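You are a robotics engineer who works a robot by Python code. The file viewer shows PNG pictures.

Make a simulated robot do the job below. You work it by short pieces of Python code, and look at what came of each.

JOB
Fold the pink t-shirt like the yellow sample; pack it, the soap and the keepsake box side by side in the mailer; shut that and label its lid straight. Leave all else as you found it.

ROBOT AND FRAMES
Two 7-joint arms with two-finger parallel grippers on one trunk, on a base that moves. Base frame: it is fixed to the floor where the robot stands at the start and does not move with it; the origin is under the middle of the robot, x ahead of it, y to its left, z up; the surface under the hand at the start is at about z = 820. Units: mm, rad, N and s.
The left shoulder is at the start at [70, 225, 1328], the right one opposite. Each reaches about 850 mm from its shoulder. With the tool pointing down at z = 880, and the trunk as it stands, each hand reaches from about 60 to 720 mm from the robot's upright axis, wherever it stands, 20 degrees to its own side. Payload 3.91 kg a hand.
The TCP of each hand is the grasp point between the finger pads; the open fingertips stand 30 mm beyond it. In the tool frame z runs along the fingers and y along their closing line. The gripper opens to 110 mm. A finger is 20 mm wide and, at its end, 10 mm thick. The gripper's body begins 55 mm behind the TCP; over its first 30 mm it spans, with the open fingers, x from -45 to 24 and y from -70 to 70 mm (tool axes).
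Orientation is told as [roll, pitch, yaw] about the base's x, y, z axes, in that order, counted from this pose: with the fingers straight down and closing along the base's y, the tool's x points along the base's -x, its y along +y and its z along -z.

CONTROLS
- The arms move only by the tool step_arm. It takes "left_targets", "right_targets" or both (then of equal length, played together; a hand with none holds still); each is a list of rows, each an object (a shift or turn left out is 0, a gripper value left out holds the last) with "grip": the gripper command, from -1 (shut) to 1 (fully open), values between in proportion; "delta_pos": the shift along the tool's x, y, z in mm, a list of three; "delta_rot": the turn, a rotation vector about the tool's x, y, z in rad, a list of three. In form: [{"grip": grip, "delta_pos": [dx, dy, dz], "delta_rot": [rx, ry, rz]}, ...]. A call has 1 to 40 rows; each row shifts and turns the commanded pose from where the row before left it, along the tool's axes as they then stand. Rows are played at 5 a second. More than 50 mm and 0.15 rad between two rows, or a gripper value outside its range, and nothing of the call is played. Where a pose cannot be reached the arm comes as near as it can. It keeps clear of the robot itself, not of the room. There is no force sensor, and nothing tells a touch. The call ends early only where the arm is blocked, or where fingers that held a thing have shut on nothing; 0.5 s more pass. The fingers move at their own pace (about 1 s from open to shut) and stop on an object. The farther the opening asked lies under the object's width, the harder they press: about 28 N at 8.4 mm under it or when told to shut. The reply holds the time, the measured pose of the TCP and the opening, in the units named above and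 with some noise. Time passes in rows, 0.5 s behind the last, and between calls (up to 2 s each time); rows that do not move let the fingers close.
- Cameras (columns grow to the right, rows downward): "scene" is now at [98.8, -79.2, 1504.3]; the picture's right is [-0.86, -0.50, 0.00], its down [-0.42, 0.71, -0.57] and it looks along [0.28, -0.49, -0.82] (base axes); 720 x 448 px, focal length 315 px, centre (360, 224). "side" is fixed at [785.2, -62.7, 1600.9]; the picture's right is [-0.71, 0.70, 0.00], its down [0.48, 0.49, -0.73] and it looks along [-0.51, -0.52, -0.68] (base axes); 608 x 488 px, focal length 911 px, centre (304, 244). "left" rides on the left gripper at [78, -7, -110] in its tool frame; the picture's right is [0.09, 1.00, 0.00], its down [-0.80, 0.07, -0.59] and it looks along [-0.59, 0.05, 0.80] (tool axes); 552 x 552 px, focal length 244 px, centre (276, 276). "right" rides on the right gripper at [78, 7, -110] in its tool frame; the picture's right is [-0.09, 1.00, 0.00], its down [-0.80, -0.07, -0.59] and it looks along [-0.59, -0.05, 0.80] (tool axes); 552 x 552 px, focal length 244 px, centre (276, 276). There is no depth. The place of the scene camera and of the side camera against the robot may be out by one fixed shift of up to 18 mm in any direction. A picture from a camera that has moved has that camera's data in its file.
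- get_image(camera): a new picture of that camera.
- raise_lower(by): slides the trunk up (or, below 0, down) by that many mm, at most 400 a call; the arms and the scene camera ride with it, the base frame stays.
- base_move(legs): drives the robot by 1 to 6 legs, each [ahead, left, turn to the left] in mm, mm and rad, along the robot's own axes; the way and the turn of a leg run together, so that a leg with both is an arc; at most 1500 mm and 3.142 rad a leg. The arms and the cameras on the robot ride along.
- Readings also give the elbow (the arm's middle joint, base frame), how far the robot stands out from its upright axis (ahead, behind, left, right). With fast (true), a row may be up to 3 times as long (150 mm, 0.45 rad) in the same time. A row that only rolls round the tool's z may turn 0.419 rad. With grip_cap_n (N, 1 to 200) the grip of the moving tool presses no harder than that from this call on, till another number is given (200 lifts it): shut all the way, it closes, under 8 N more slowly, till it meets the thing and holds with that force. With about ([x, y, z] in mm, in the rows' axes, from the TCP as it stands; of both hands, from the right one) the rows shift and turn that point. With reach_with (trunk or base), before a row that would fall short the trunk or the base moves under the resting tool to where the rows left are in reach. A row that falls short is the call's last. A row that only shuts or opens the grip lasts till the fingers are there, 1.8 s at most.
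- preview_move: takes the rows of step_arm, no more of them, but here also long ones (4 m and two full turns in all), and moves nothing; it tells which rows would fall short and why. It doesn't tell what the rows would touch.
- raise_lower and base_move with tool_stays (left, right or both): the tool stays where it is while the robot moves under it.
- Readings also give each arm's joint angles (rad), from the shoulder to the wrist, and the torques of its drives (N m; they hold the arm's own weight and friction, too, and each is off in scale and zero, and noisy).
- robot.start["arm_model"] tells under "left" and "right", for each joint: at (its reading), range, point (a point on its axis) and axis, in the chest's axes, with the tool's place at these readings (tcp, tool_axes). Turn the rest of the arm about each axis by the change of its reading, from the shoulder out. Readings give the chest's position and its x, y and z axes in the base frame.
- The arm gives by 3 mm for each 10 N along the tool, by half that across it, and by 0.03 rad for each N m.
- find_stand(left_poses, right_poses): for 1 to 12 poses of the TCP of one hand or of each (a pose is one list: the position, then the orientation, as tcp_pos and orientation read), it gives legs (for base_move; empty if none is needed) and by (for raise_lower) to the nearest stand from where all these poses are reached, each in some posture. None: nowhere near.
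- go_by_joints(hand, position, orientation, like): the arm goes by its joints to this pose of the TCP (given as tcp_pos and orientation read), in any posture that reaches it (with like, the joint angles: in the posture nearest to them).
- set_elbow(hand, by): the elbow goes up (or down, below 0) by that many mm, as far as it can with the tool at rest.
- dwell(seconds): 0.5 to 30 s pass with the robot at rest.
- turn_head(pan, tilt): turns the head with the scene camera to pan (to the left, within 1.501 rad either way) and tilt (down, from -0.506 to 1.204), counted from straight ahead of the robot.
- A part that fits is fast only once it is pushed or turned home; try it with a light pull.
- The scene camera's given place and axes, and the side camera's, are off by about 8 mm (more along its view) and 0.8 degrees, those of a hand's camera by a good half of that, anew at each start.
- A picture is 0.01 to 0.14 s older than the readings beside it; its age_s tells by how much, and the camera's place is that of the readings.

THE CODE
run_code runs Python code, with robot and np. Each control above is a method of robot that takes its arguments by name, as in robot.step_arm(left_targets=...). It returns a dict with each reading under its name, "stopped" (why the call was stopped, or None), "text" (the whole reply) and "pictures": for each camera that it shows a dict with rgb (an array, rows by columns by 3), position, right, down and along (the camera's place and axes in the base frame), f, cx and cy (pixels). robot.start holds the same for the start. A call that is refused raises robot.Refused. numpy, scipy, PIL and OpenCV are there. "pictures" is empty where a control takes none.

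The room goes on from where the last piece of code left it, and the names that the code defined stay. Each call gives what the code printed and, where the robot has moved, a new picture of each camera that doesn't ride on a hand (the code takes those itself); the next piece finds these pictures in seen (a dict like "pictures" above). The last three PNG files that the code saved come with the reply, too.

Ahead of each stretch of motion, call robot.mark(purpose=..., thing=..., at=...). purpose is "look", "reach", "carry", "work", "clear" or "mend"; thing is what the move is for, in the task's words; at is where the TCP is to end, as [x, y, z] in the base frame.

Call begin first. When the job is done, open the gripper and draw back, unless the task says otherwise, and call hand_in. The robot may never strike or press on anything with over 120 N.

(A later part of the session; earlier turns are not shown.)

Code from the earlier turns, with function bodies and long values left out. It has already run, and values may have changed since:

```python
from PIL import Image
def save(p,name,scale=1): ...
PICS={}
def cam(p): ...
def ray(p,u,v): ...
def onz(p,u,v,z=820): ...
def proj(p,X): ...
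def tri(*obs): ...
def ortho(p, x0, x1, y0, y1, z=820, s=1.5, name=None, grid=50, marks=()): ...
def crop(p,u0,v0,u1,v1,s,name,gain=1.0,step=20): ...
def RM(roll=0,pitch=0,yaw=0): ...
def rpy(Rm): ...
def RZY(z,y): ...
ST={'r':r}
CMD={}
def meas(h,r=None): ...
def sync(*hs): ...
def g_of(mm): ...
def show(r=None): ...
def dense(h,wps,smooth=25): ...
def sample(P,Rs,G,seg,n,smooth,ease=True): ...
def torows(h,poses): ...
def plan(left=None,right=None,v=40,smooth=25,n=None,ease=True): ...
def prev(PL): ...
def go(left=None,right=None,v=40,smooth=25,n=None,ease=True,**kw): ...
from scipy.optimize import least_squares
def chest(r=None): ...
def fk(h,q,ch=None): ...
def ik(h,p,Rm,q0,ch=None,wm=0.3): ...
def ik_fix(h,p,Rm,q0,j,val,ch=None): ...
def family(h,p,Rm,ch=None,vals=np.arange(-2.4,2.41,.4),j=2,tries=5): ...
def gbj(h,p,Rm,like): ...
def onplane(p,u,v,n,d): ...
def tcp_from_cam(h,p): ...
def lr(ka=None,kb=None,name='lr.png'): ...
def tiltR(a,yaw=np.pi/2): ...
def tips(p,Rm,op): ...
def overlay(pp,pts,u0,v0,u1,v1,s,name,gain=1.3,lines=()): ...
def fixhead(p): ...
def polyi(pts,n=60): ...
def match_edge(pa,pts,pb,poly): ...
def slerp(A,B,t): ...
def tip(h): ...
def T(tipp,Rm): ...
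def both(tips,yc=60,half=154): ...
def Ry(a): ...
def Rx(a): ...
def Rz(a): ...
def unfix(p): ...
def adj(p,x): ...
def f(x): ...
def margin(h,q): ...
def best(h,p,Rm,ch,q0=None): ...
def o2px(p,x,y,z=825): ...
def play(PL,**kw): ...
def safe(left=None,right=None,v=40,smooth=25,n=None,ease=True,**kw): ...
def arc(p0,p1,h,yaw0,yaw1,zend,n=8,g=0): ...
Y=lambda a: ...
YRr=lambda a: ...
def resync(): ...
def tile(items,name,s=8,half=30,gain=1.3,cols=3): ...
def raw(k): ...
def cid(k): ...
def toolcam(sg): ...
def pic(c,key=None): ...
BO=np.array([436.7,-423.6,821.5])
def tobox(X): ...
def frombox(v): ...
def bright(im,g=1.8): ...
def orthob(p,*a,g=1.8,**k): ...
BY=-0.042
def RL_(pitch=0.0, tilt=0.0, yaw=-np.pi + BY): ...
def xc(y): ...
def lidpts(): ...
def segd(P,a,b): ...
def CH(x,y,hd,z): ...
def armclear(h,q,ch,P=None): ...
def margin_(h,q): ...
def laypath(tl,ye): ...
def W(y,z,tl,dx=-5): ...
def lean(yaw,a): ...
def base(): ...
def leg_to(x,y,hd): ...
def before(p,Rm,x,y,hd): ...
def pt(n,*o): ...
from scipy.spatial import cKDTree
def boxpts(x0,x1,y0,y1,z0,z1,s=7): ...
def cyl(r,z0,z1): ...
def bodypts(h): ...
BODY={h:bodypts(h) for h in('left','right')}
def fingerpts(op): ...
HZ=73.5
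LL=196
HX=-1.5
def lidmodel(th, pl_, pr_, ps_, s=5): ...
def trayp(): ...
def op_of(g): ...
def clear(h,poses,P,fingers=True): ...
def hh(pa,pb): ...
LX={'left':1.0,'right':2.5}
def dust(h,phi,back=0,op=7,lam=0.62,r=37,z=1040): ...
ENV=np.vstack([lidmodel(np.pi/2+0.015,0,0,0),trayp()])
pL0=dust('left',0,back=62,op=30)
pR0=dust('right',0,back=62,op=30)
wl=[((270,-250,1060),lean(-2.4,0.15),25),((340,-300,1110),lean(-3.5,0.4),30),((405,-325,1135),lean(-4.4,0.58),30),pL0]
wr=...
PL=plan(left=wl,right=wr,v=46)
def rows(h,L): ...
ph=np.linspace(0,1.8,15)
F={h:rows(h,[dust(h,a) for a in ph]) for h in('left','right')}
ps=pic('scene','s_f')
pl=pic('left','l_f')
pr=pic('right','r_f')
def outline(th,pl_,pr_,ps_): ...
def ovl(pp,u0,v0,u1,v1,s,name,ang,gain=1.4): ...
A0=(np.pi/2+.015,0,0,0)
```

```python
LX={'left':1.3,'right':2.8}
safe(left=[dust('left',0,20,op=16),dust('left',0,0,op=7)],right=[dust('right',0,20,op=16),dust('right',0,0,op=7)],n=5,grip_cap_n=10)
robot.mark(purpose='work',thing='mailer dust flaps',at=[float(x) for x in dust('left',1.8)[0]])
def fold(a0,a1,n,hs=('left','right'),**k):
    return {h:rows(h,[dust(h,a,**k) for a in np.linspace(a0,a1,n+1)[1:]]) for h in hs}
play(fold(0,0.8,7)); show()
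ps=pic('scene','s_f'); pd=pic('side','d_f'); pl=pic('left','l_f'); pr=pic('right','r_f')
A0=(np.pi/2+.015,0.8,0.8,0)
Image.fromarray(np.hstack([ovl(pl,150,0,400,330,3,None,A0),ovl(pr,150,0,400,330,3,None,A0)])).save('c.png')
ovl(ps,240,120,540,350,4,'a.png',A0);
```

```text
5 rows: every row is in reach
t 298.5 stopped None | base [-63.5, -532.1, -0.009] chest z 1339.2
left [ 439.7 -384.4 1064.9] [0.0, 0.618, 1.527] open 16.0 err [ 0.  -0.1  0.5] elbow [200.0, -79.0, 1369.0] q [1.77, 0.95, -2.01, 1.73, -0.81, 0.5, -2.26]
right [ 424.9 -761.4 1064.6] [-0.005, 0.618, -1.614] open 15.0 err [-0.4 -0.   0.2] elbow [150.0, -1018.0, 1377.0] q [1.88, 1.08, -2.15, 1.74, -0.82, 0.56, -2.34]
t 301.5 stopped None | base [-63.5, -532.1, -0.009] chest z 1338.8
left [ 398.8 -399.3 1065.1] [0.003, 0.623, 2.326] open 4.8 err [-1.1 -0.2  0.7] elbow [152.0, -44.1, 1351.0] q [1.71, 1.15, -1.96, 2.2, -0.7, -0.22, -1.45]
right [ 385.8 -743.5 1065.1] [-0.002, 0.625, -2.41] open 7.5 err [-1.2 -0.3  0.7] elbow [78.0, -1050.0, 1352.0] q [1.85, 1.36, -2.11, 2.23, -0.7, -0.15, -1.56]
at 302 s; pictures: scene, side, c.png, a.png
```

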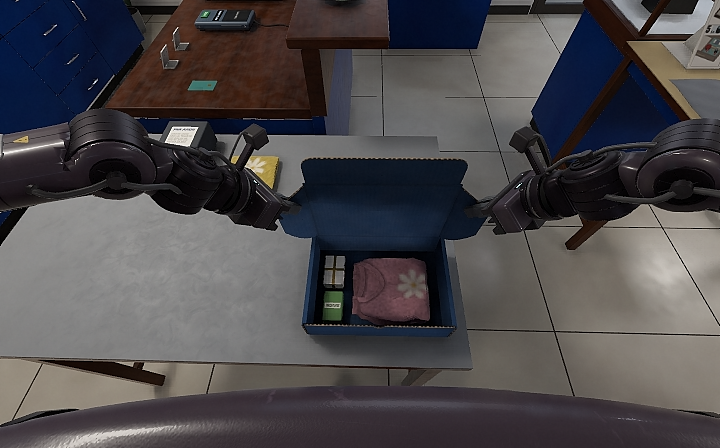

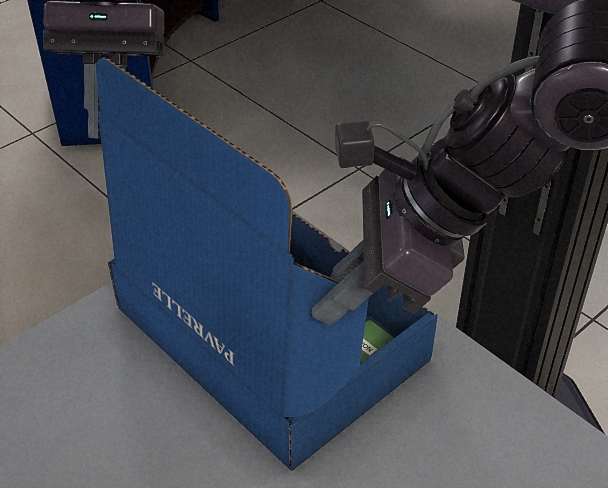

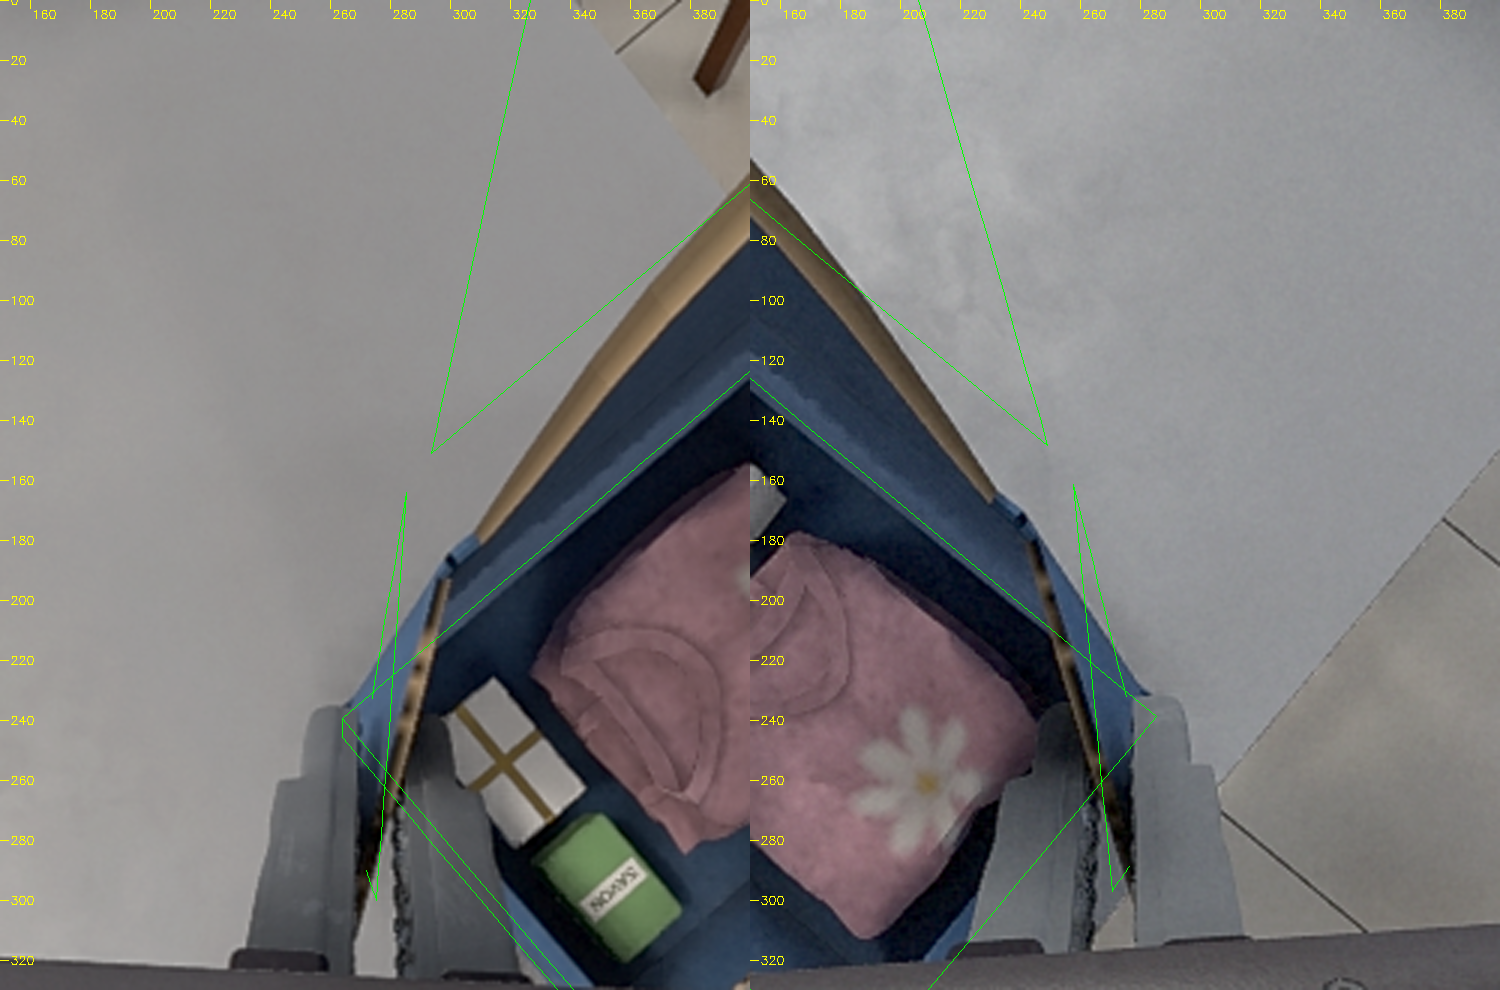

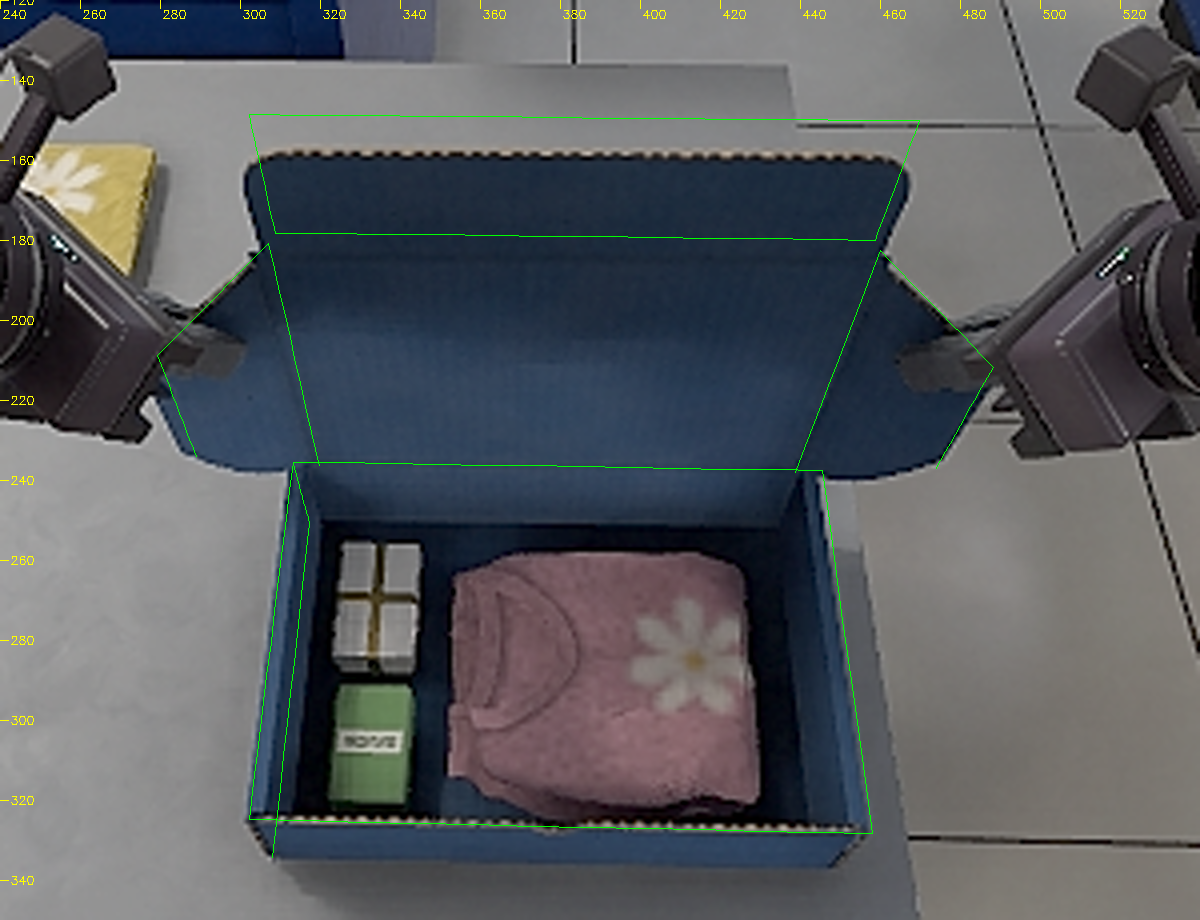

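```python
def dust2(h,phi,lead,op=7,back=0,r=37):
    p,Rm,_=dust(h,phi,back,op,r=r); s=1 if h=='left' else -1
    c=frombox((LX[h],-15 if s>0 else -283.5,0))+(r+11)*(Rz(BY+s*phi)@[0,s,0]); c[2]=p[2]
    Q=Rz(s*lead); return (c+Q@(p-c),Q@Rm,op)
ph=[(0.82,0.1),(0.88,0.17)]+[(a,0.17) for a in np.linspace(0.88,1.70,8)[1:]]
F={h:rows(h,[dust2(h,a,l) for a,l in ph]) for h in('left','right')}
print(hh(F['left'],F['right'])); rr=prev(F)
if 'every row' in rr['text']:
    play(F); show()
    ps=pic('scene','s_f'); pd=pic('side','d_f'); pl=pic('left','l_f'); pr=pic('right','r_f')
    A0=(np.pi/2+.015,1.7,1.7,0)
    Image.fromarray(np.hstack([ovl(pl,150,0,400,330,3,None,A0),ovl(pr,150,0,400,330,3,None,A0)])).save('c.png')
    ovl(pd,40,40,450,480,2.2,'a.png',A0)
```

```text
[244, 226, 206, 186, 168, 151, 127, 98, 60]
9 rows: every row is in reach
t 304.3 stopped None | base [-63.5, -532.1, -0.009] chest z 1338.5
left [ 383.3 -443.7 1064.9] [-0.007, 0.625, -2.889] open 6.8 err [-0.   0.8  0.5] elbow [292.0, -236.0, 1410.0] q [1.85, 0.32, -2.01, 2.13, -1.45, -0.51, 0.54]
right [ 373.8 -697.9 1065. ] [0.002, 0.621, 2.801] open 6.8 err [-0.4 -1.3  0.6] elbow [257.0, -897.0, 1418.0] q [1.91, 0.52, -2.1, 2.25, -1.39, -0.55, 0.48]
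at 304 s; pictures: scene, side, c.png, a.png
```

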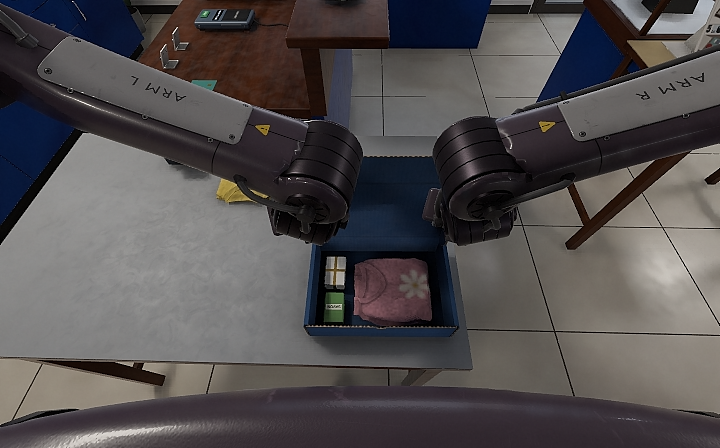

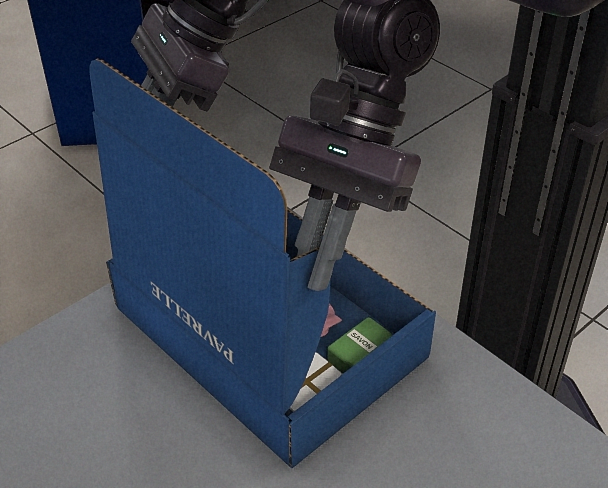

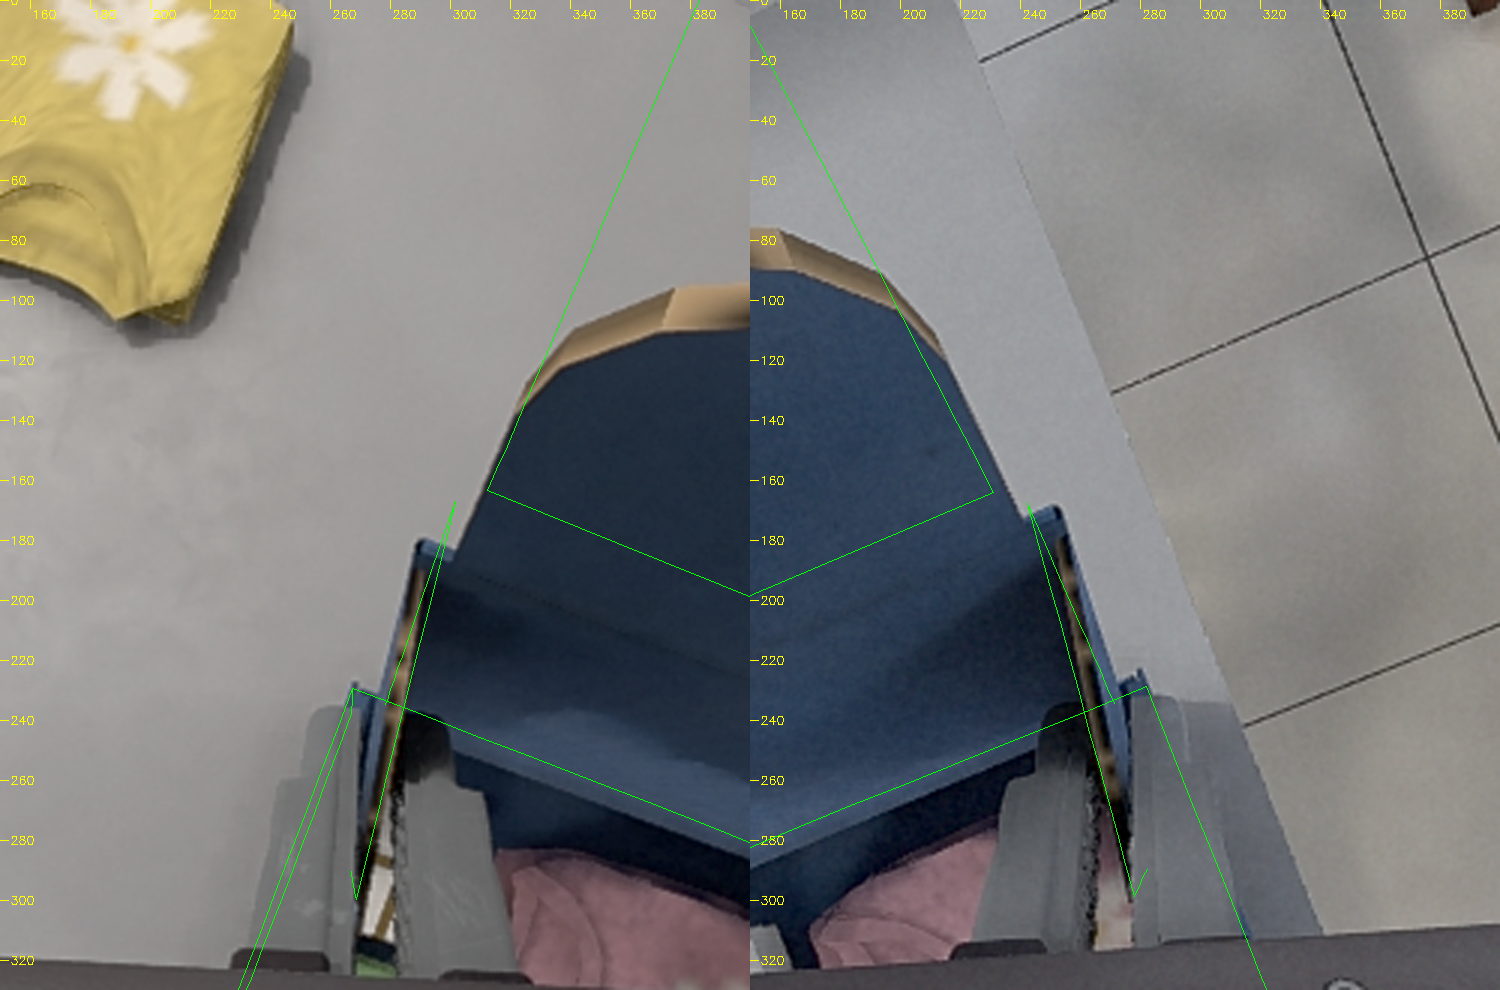

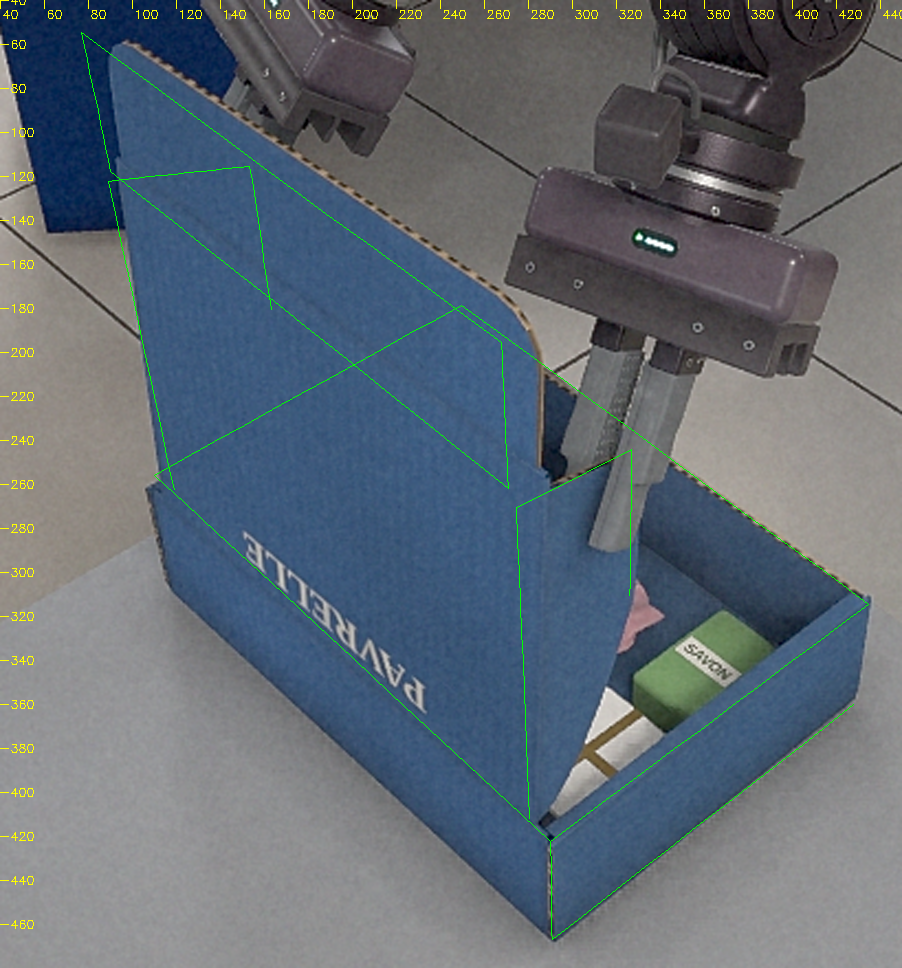

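```python
go(left=[(None,None,46)],right=[(None,None,46)],n=3)
ps=pic('scene','s_f'); pd=pic('side','d_f'); pl=pic('left','l_f'); pr=pic('right','r_f')
A0=(np.pi/2-.03,1.57,1.57,0)
Image.fromarray(np.hstack([ovl(pl,150,100,400,330,3,None,A0),ovl(pr,150,100,400,330,3,None,A0)])).save('c.png')
ovl(pd,40,40,450,480,2.2,'a.png',A0);
```

```text
t 305.4 stopped None | base [-63.5, -532.1, -0.009] chest z 1338.5
left [ 383.  -443.8 1065.1] [-0.003, 0.621, -2.888] open 46.2 err [-0.3  0.7  0.7] elbow [291.0, -234.0, 1410.0] q [1.85, 0.32, -2.01, 2.14, -1.44, -0.51, 0.53]
right [ 373.8 -698.1 1064.8] [0.0, 0.618, 2.803] open 46.6 err [-0.4 -1.5  0.4] elbow [257.0, -898.0, 1418.0] q [1.91, 0.52, -2.1, 2.25, -1.39, -0.55, 0.48]
at 305 s; pictures: scene, side, c.png, a.png
```

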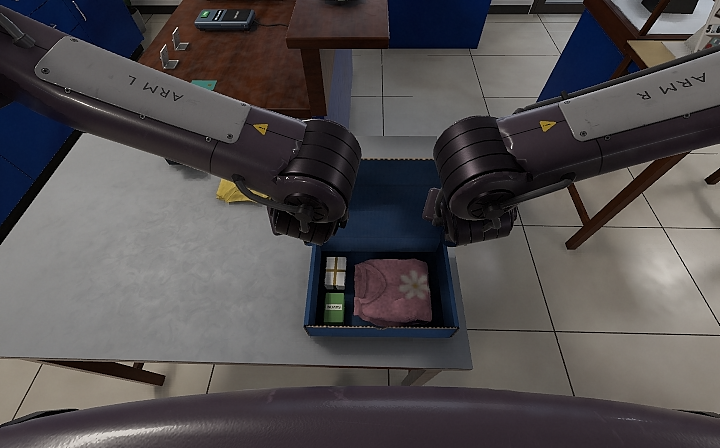

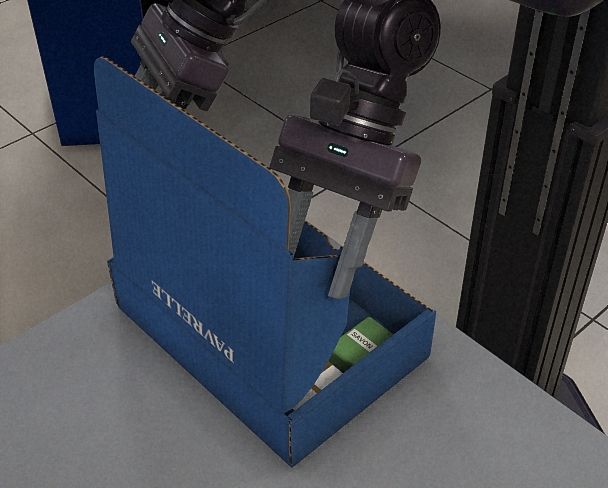

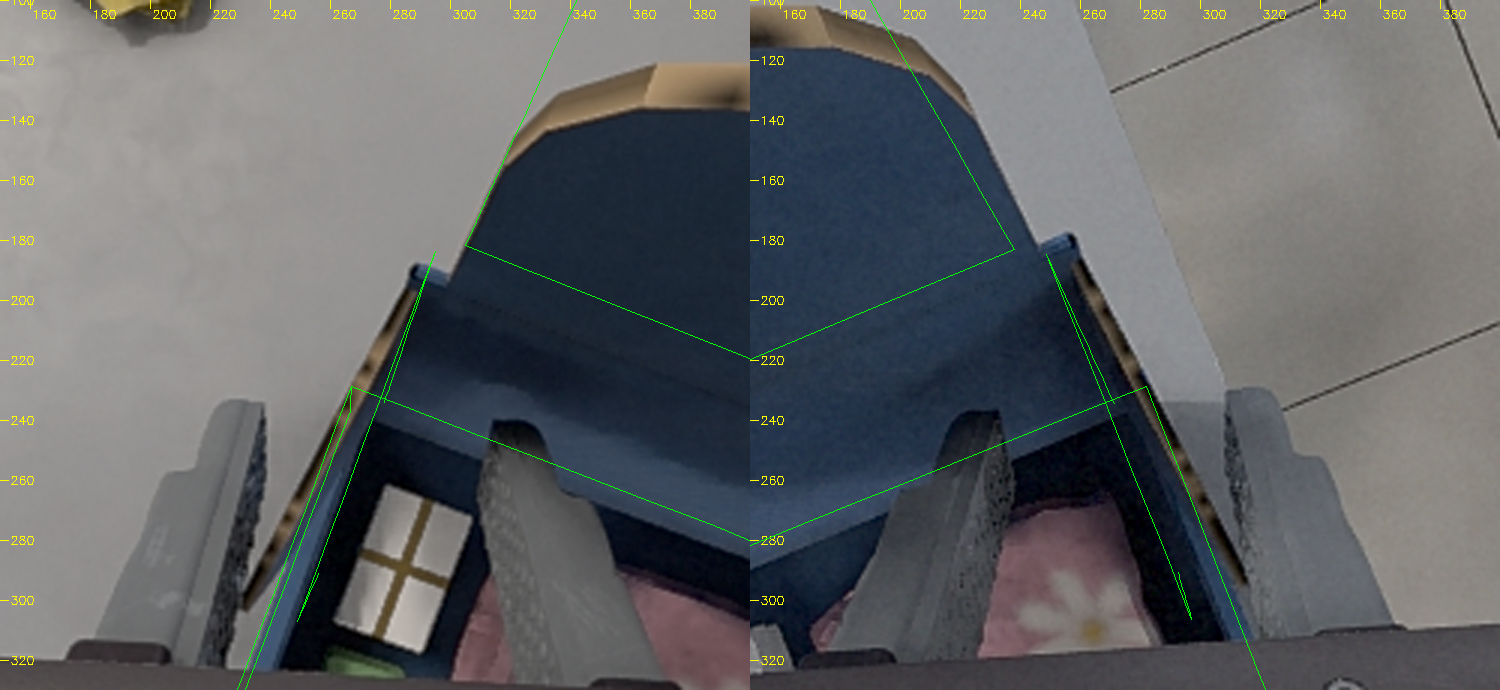

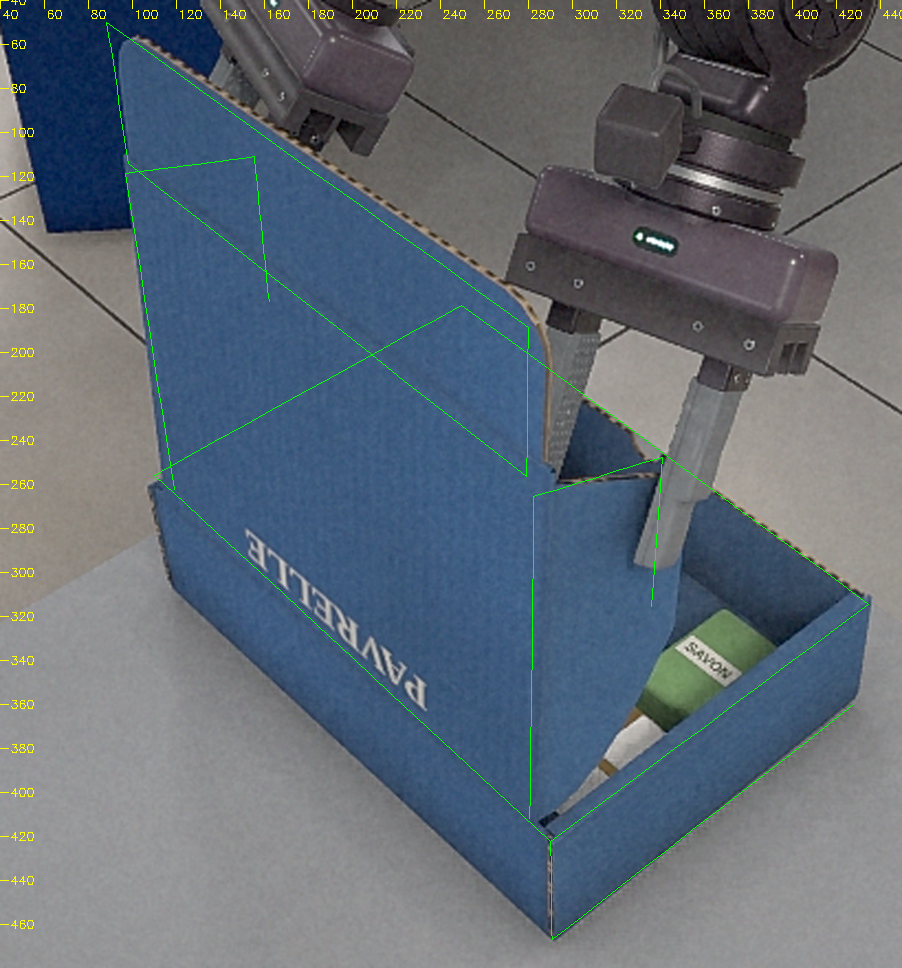

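```python
def flapang(p,u,v,h,z=1058,lidx=-8):
    X=tobox(onz(p,u,v,z)); s=1 if h=='left' else -1
    return X
go(left=[(None,None,76)],right=[(None,None,76)],n=2)
ps=pic('scene','s_f2'); pd=pic('side','d_f2'); pl=pic('left','l_f2'); pr=pic('right','r_f2')
Image.fromarray(np.hstack([crop(pl,150,100,400,330,3,None,1.4),crop(pr,150,100,400,330,3,None,1.4)])).save('c.png')
```

```text
t 306.5 stopped None | base [-63.5, -532.1, -0.009] chest z 1338.5
left [ 383.1 -444.2 1064.8] [-0.007, 0.62, -2.892] open 75.5 err [-0.2  0.3  0.4] elbow [291.0, -235.0, 1410.0] q [1.85, 0.32, -2.01, 2.13, -1.44, -0.51, 0.53]
right [ 373.7 -697.5 1064.3] [0.002, 0.616, 2.798] open 75.8 err [-0.5 -0.9 -0.1] elbow [258.0, -897.0, 1417.0] q [1.9, 0.52, -2.09, 2.24, -1.39, -0.55, 0.48]
at 306 s; pictures: scene, side, c.png
```

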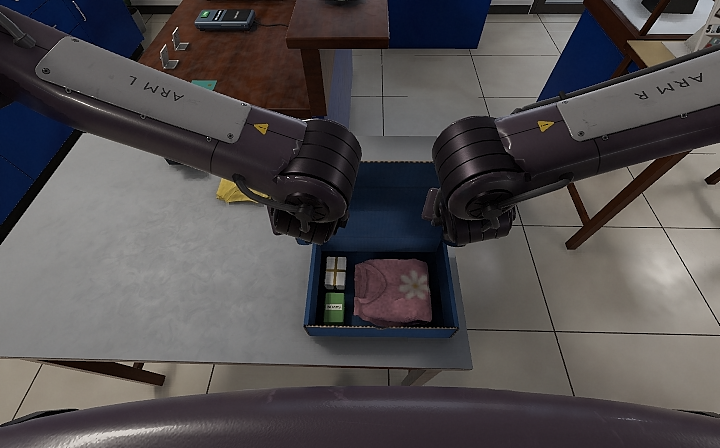

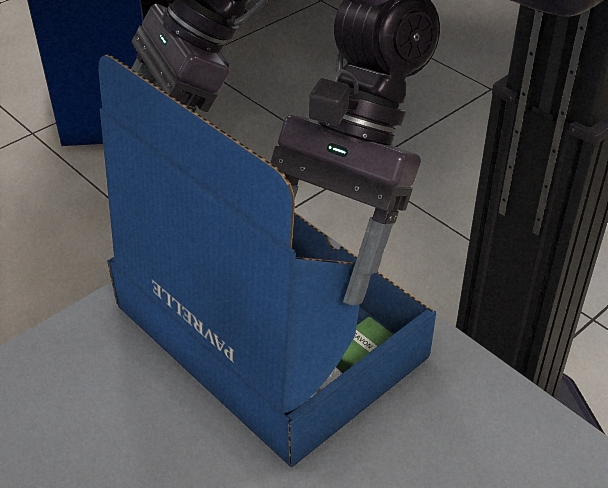

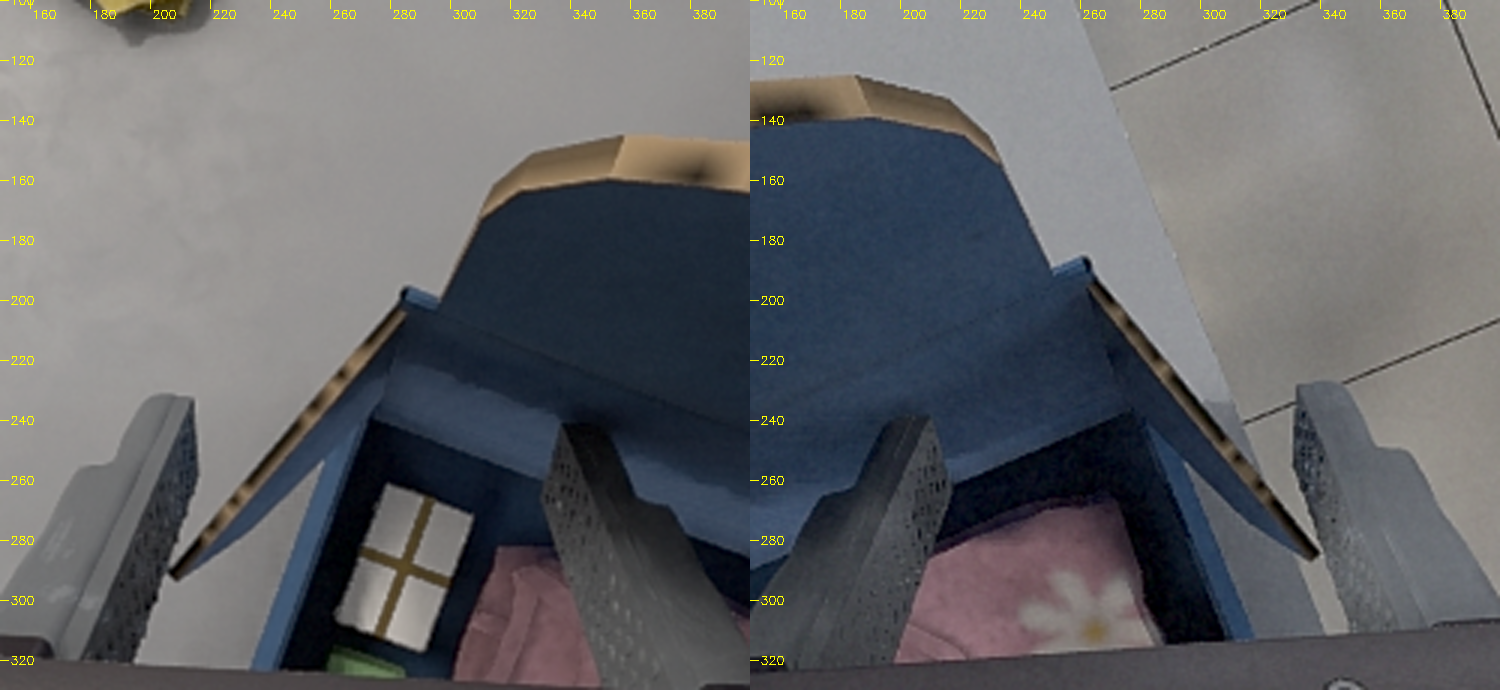

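```python
XL=pt('L corner',(pl,207.5,291.5),(pd,354,263))
RLt=pt('L root',(pl,285,203),(pd,296,258))
pt('L lid corner',(pl,284.5,197),(pd,294.5,251))
pt('R lid corner',(pr,262,187),(pd,99,109))
for h,p_,u,v in(('left',pl,207.5,291.5),('right',pr,339,285)):
    P,Rm=meas(h)
    for z in (1056,1060): X=onz(p_,u,v,z); print(h,z,np.round(tobox(X),1),'tool',np.round(Rm.T@(X-P),1))
print([np.round(tobox(onz(p_,u,v,1083)),1) for p_,u,v in((pl,285,203),(pr,263,194))])
for k in ('l_f','l_f2'):
    P,Rm=meas('left'); print([np.round(proj(pl,P+Rm@[x,-37.75,z]),1) for x,z in((10,30),(-10,30),(10,0),(-10,0))]);break
crop(pd,270,170,420,430,4,'a.png',1.4,step=10);
```

```text
L corner [ 367.1 -413.2 1062.7] [2.7 2.7] box [-69.9   7.4 241.2]
L root [ 417.3 -436.4 1086.1] [1.2 1.2] box [-18.9 -13.6 264.6]
L lid corner [ 417.9 -436.2 1094.1] [0.3 0.3] box [-18.3 -13.3 272.6]
R lid corner [ 411.2 -710.9 1089.8] [0.3 0.3] box [ -13.4 -288.1  268.3]
left 1056 [-73.3  10.3 234.5] tool [-13.4 -37.7   1.5]
left 1060 [-72.7   9.5 238.5] tool [-10.8 -36.8  -1.6]
right 1056 [ -70.7 -309.7  234.5] tool [-11.7  37.6   2. ]
right 1060 [ -70.2 -309.1  238.5] tool [-9.1 36.8 -1.1]
[array([-17.2, -14.4, 261.5]), array([ -13.9, -287.7,  261.5])]
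[array([214.3, 232.5]), array([216.4, 259.8]), array([202.7, 258.7]), array([206.2, 288.5])]
at 306 s; pictures: a.png
```

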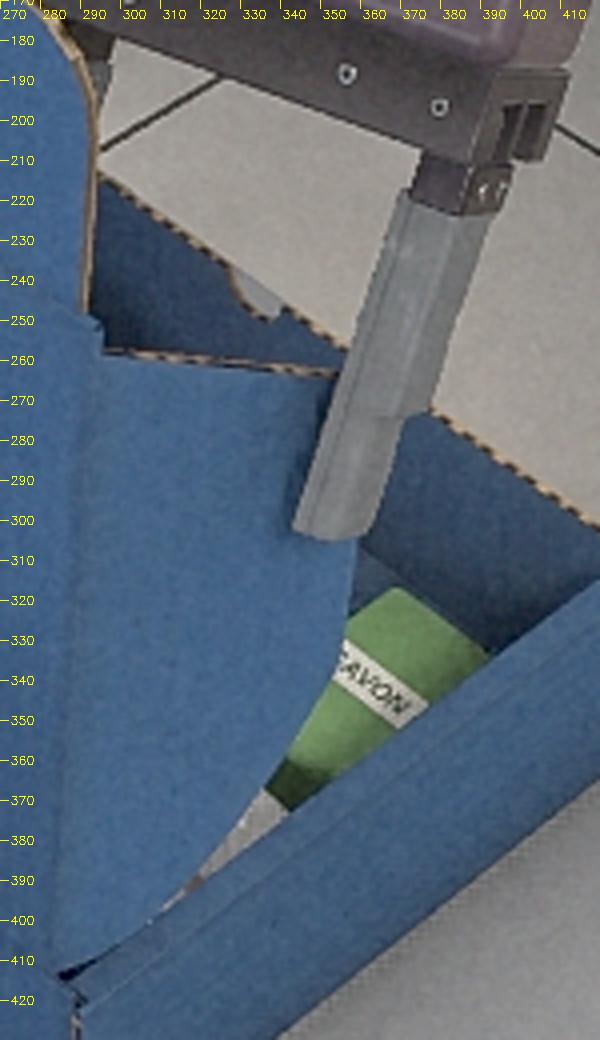

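```python
Image.fromarray(np.hstack([crop(pd,270,395,320,475,7,None,1.4,step=10),crop(pd,405,295,455,375,7,None,1.4,step=10),crop(pd,95,240,145,320,7,None,1.4,step=10)])).save('a.png')
Image.fromarray(np.hstack([crop(ps,292,305,332,345,12,None,1.4,step=10),crop(ps,430,305,470,345,12,None,1.4,step=10)])).save('b.png')
d0=PICS['d_k']
Image.fromarray(np.hstack([crop(d0,270,395,320,475,7,None,1.4,step=10),crop(d0,405,295,455,375,7,None,1.4,step=10),crop(d0,95,240,145,320,7,None,1.4,step=10)])).save('c.png')
```

```text
at 306 s; pictures: a.png, b.png, c.png
```

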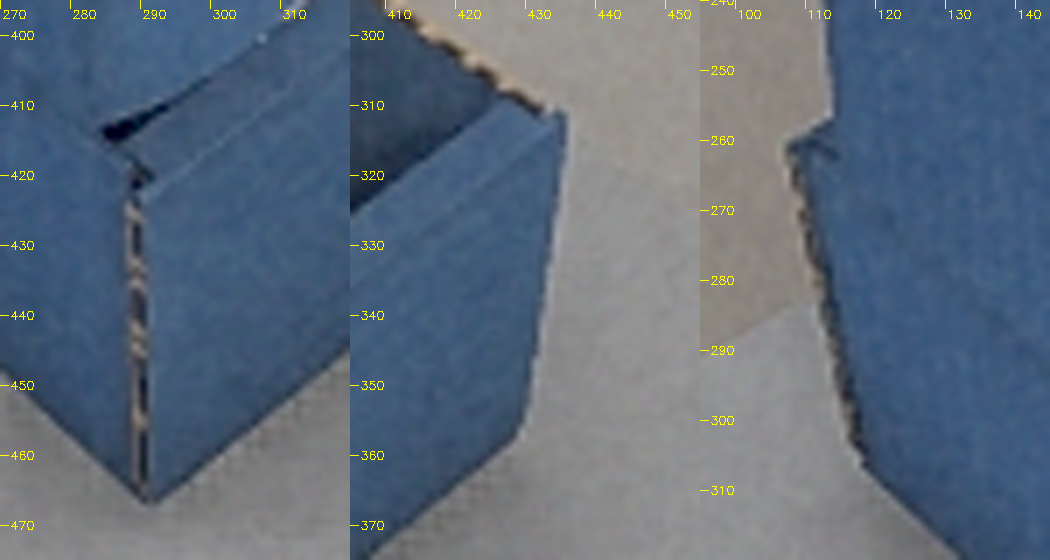

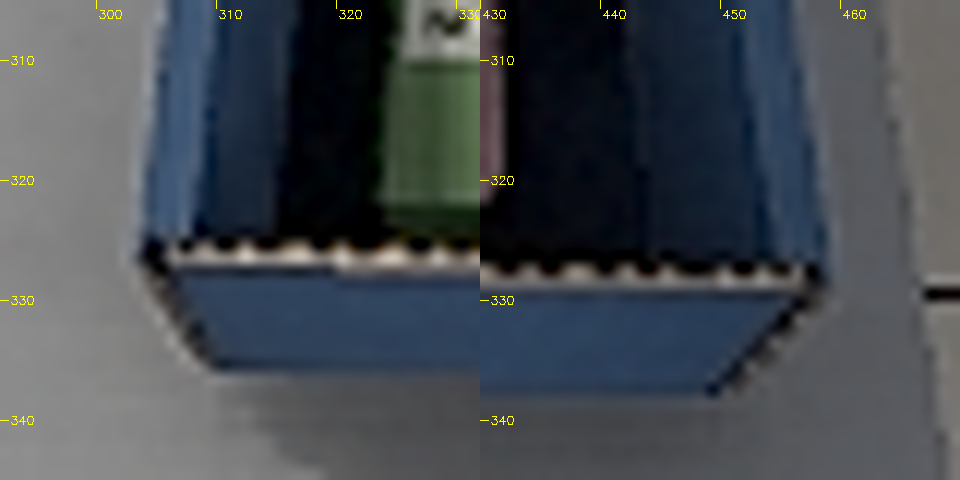

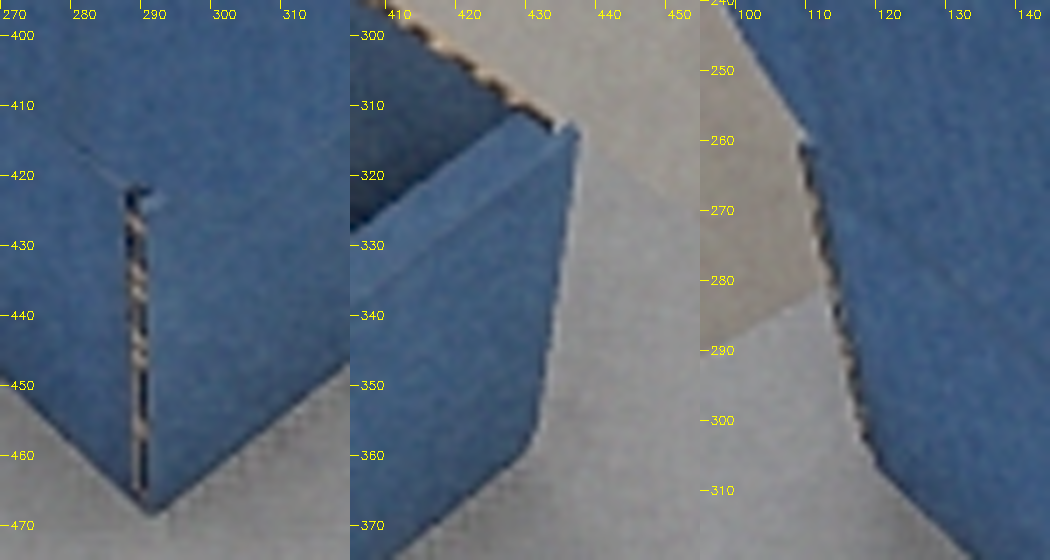

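```python
CORN={'BLb':(0,0,0),'BLr':(0,0,74),'FLb':(-200,0,0),'FLr':(-200,0,74),'BRb':(0,-298.5,0),'BRr':(0,-298.5,73),'FRr':(-200,-298.5,74),'FRb':(-200,-298.5,0)}
def fitbox(obs,apply=True):
    global BO,BY
    def f(x): return np.concatenate([(proj(p,np.array([x[0],x[1],821.5])+Rz(x[2])@np.array(CORN[k] if isinstance(k,str) else k,float))-[u,v]) for p,k,u,v in obs])
    s=least_squares(f,[BO[0],BO[1],BY],x_scale=[1,1,.005]); print(np.round(s.x,3),np.round(s.fun,1))
    if apply: BO=np.array([s.x[0],s.x[1],821.5]); BY=s.x[2]
fitbox([(pd,'BLb',291,467.5),(pd,'FLr',436,311),(pd,'FLb',429.5,357.5),(pd,'BRb',118,306.5),(pd,'BRr',107,261),(ps,'FLr',303.7,326.5),(ps,'FRr',458.8,328.7),(ps,'FLb',309,335.8),(ps,'FRb',449.7,338)])
print([np.round(tobox(x),1) for x in ((417.9,-436.2,1094.1),(411.2,-710.9,1089.8),(417.3,-436.4,1086.1))])
CY={'left':-13.0,'right':-286.0}
def push(h,phi,ha,op=26,r=52,lidx=-10,z=1036,lam=0.62):
    # outer fingertip's leading corner lies on the flap's outer face at radius r, flap angle phi; hand angle ha
    s=1 if h=='left' else -1
    c=frombox((lidx,CY[h],0)); c[2]=z
    K=c+r*(Rz(BY+s*phi)@[0,s,0])+1.5*(Rz(BY+s*(phi-np.pi/2))@[0,s,0])
    er=Rz(BY+s*ha)@[0,s,0]; up=np.array([0,0,1.]); tz=-np.sin(lam)*er-np.cos(lam)*up; tx=-np.cos(lam)*er+np.sin(lam)*up
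    Rm=np.stack([tx,np.cross(tz,tx),tz],1)
    return (K-Rm@[10,-s*op/2,30],Rm,op)
for h in('left','right'):
    P,Rm=meas(h); s=1 if h=='left' else -1
    print(h,'lead corner now',np.round(tobox(P+Rm@[10,-s*37.75,30]),1))
```

```text
[ 434.47 -421.2    -0.02] [ 3.  -0.6 -1.1  1.4 -1.5  0.6 -0.4 -2.2  1.4 -1.9 -0.8 -0.3 -0.1 -2.2
 -0.3 -0.4  0.2 -2.3]
[array([-16.2, -15.4, 272.6]), array([ -17.1, -290.1,  268.3]), array([-16.8, -15.6, 264.6])]
left lead corner now [-36.5  19.3 224.9]
right lead corner now [ -42.7 -321.5  224.2]
at 306 s; pictures: none, as the robot has not moved
```

```python
CY={'left':-16.5,'right':-288.5}
def swing(h,a,op,lidx=-12):
    s=1 if h=='left' else -1; P,Rm=CMD[h]; c=frombox((lidx,CY[h],0)); c[2]=P[2]; Q=Rz(s*a)
    return (c+Q@(P-c),Q@Rm,op)
F={h:rows(h,[swing(h,a,76) for a in (-0.1,-0.24,-0.36)]) for h in('left','right')}
play(F); show()
ps=pic('scene','s_f3'); pd=pic('side','d_f3'); pl=pic('left','l_f3'); pr=pic('right','r_f3')
Image.fromarray(np.hstack([crop(pl,150,100,400,330,3,None,1.4),crop(pr,150,100,400,330,3,None,1.4)])).save('c.png')
```

```text
t 307.6 stopped None | base [-63.5, -532.1, -0.009] chest z 1339.0
left [ 383.8 -430.3 1064. ] [0.002, 0.616, 3.042] open 75.5 err [ 0.5  0.  -0.4] elbow [257.0, -156.0, 1415.0] q [1.91, 0.6, -2.11, 2.26, -1.09, -0.61, -0.08]
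right [ 372.3 -713.  1064.6] [0.0, 0.614, -3.126] open 75.8 err [-0.1 -0.7  0.2] elbow [194.0, -981.0, 1405.0] q [1.95, 0.87, -2.18, 2.35, -1.03, -0.64, -0.26]
at 308 s; pictures: scene, side, c.png
```

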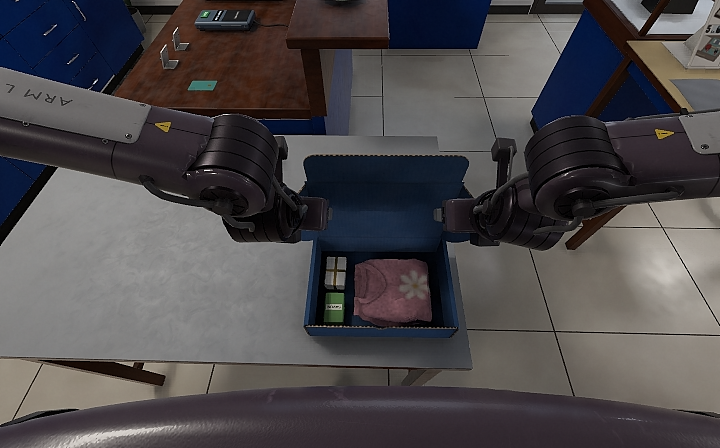

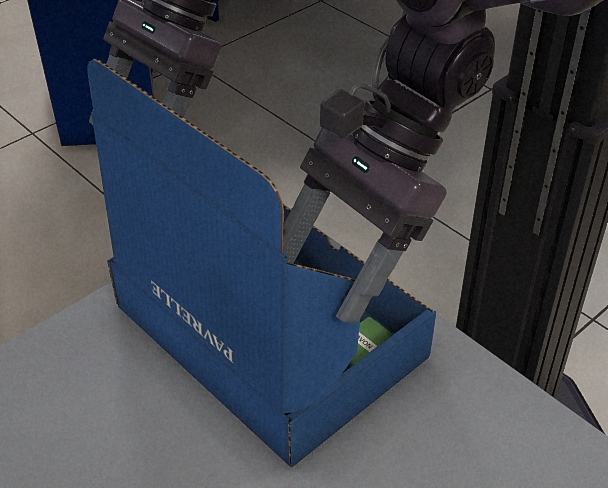

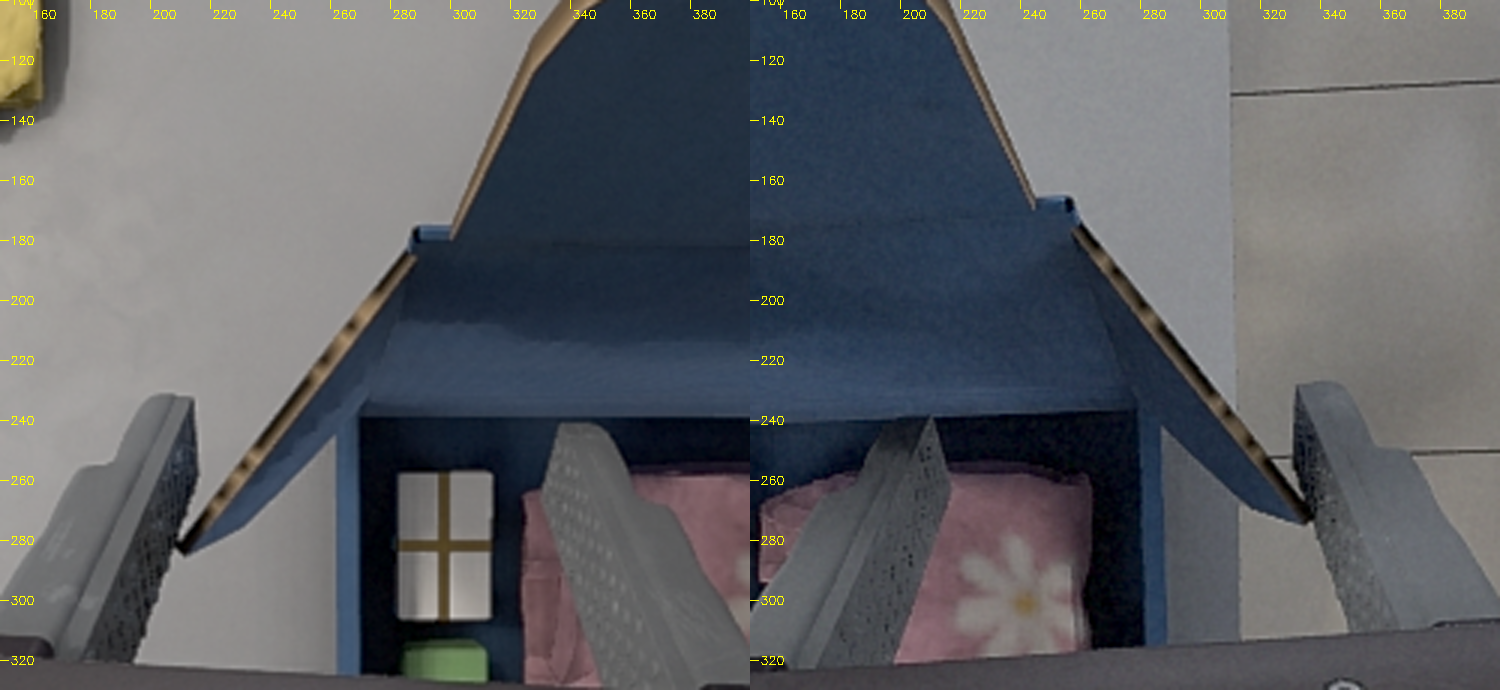

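```python
pt('L corner',(pl,210.5,283.5),(pd,356,281))
a=pt('L root',(pl,287.5,186),(pd,286,263))
for h,p_,u,v,ur,vr in(('left',pl,210.5,283.5,287.5,186),('right',pr,336,273.5,258.5,177)):
    P,Rm=meas(h)
    for z in (1059,1062):
        X=onz(p_,u,v,z); Y_=onz(p_,ur,vr,z+22); d=tobox(X)-tobox(Y_); print(h,z,np.round(tobox(X),1),np.round(tobox(Y_),1),'tool',np.round(Rm.T@(X-P),1),'angle',np.degrees(np.arctan2(-d[0],abs(d[1]))),np.linalg.norm(d[:2]))
Image.fromarray(np.hstack([crop(pl,185,250,245,310,10,None,1.4,step=10),crop(pr,305,245,365,305,10,None,1.4,step=10)])).save('c.png')
print(ST['r']['left_joint torques'],ST['r']['right_joint torques'])
```

```text
L corner [ 384.  -396.8 1064.7] [1.7 1.7] box [-51.   23.3 243.2]
L root [ 426.6 -436.8 1086.3] [0.2 0.2] box [ -7.5 -15.7 264.8]
left 1059 [-52.6  25.7 237.5] [ -5.6 -16.4 259.5] tool [ -6.9 -35.6   1.2] angle 48.16184368201435 63.08640875968467
left 1062 [-52.4  25.  240.5] [ -6.6 -16.1 262.5] tool [ -5.  -34.9  -1.2] angle 48.094524222935355 61.57199199930028
right 1059 [ -56.1 -329.4  237.5] [  -7.6 -289.7  259.5] tool [-4.4 36.3  3.7] angle 50.72287654781775 62.5770590018733
right 1062 [ -56.  -328.8  240.5] [  -8.8 -290.1  262.5] tool [-2.6 35.7  1.3] angle 50.65052763493514 61.06718747541162
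[12.28, -0.99, 6.36, -0.22, 0.21, -0.65, 0.0] [15.33, -1.04, 10.3, -0.71, 0.31, -0.89, -0.03]
at 308 s; pictures: c.png
```

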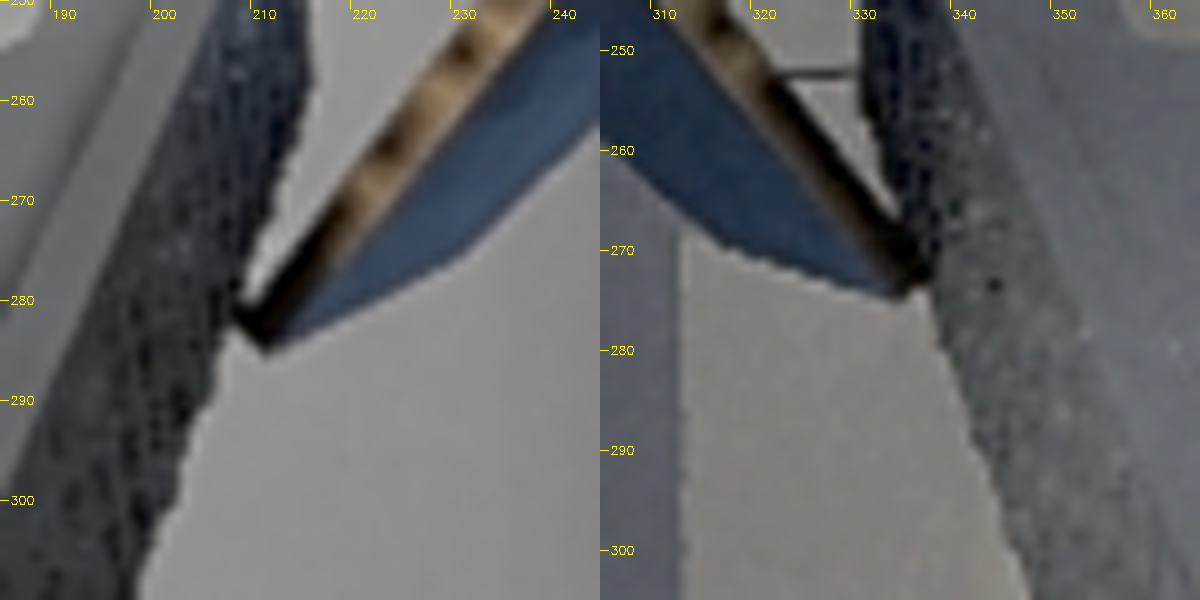

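```python
go(left=[(None,None,98)],right=[(None,None,98)],n=2)
ps=pic('scene','s_f4'); pd=pic('side','d_f4'); pl=pic('left','l_f4'); pr=pic('right','r_f4')
Image.fromarray(np.hstack([crop(pl,150,100,400,330,3,None,1.4),crop(pr,150,100,400,330,3,None,1.4)])).save('c.png')
```

```text
t 308.5 stopped None | base [-63.5, -532.1, -0.009] chest z 1339.0
left [ 383.5 -430.1 1064.8] [0.0, 0.621, 3.042] open 97.6 err [0.2 0.2 0.4] elbow [256.0, -156.0, 1416.0] q [1.91, 0.6, -2.11, 2.27, -1.09, -0.62, -0.08]
right [ 371.7 -713.  1064.7] [0.0, 0.621, -3.128] open 97.6 err [-0.7 -0.7  0.3] elbow [194.0, -982.0, 1404.0] q [1.95, 0.88, -2.18, 2.36, -1.03, -0.65, -0.26]
at 309 s; pictures: scene, side, c.png
```

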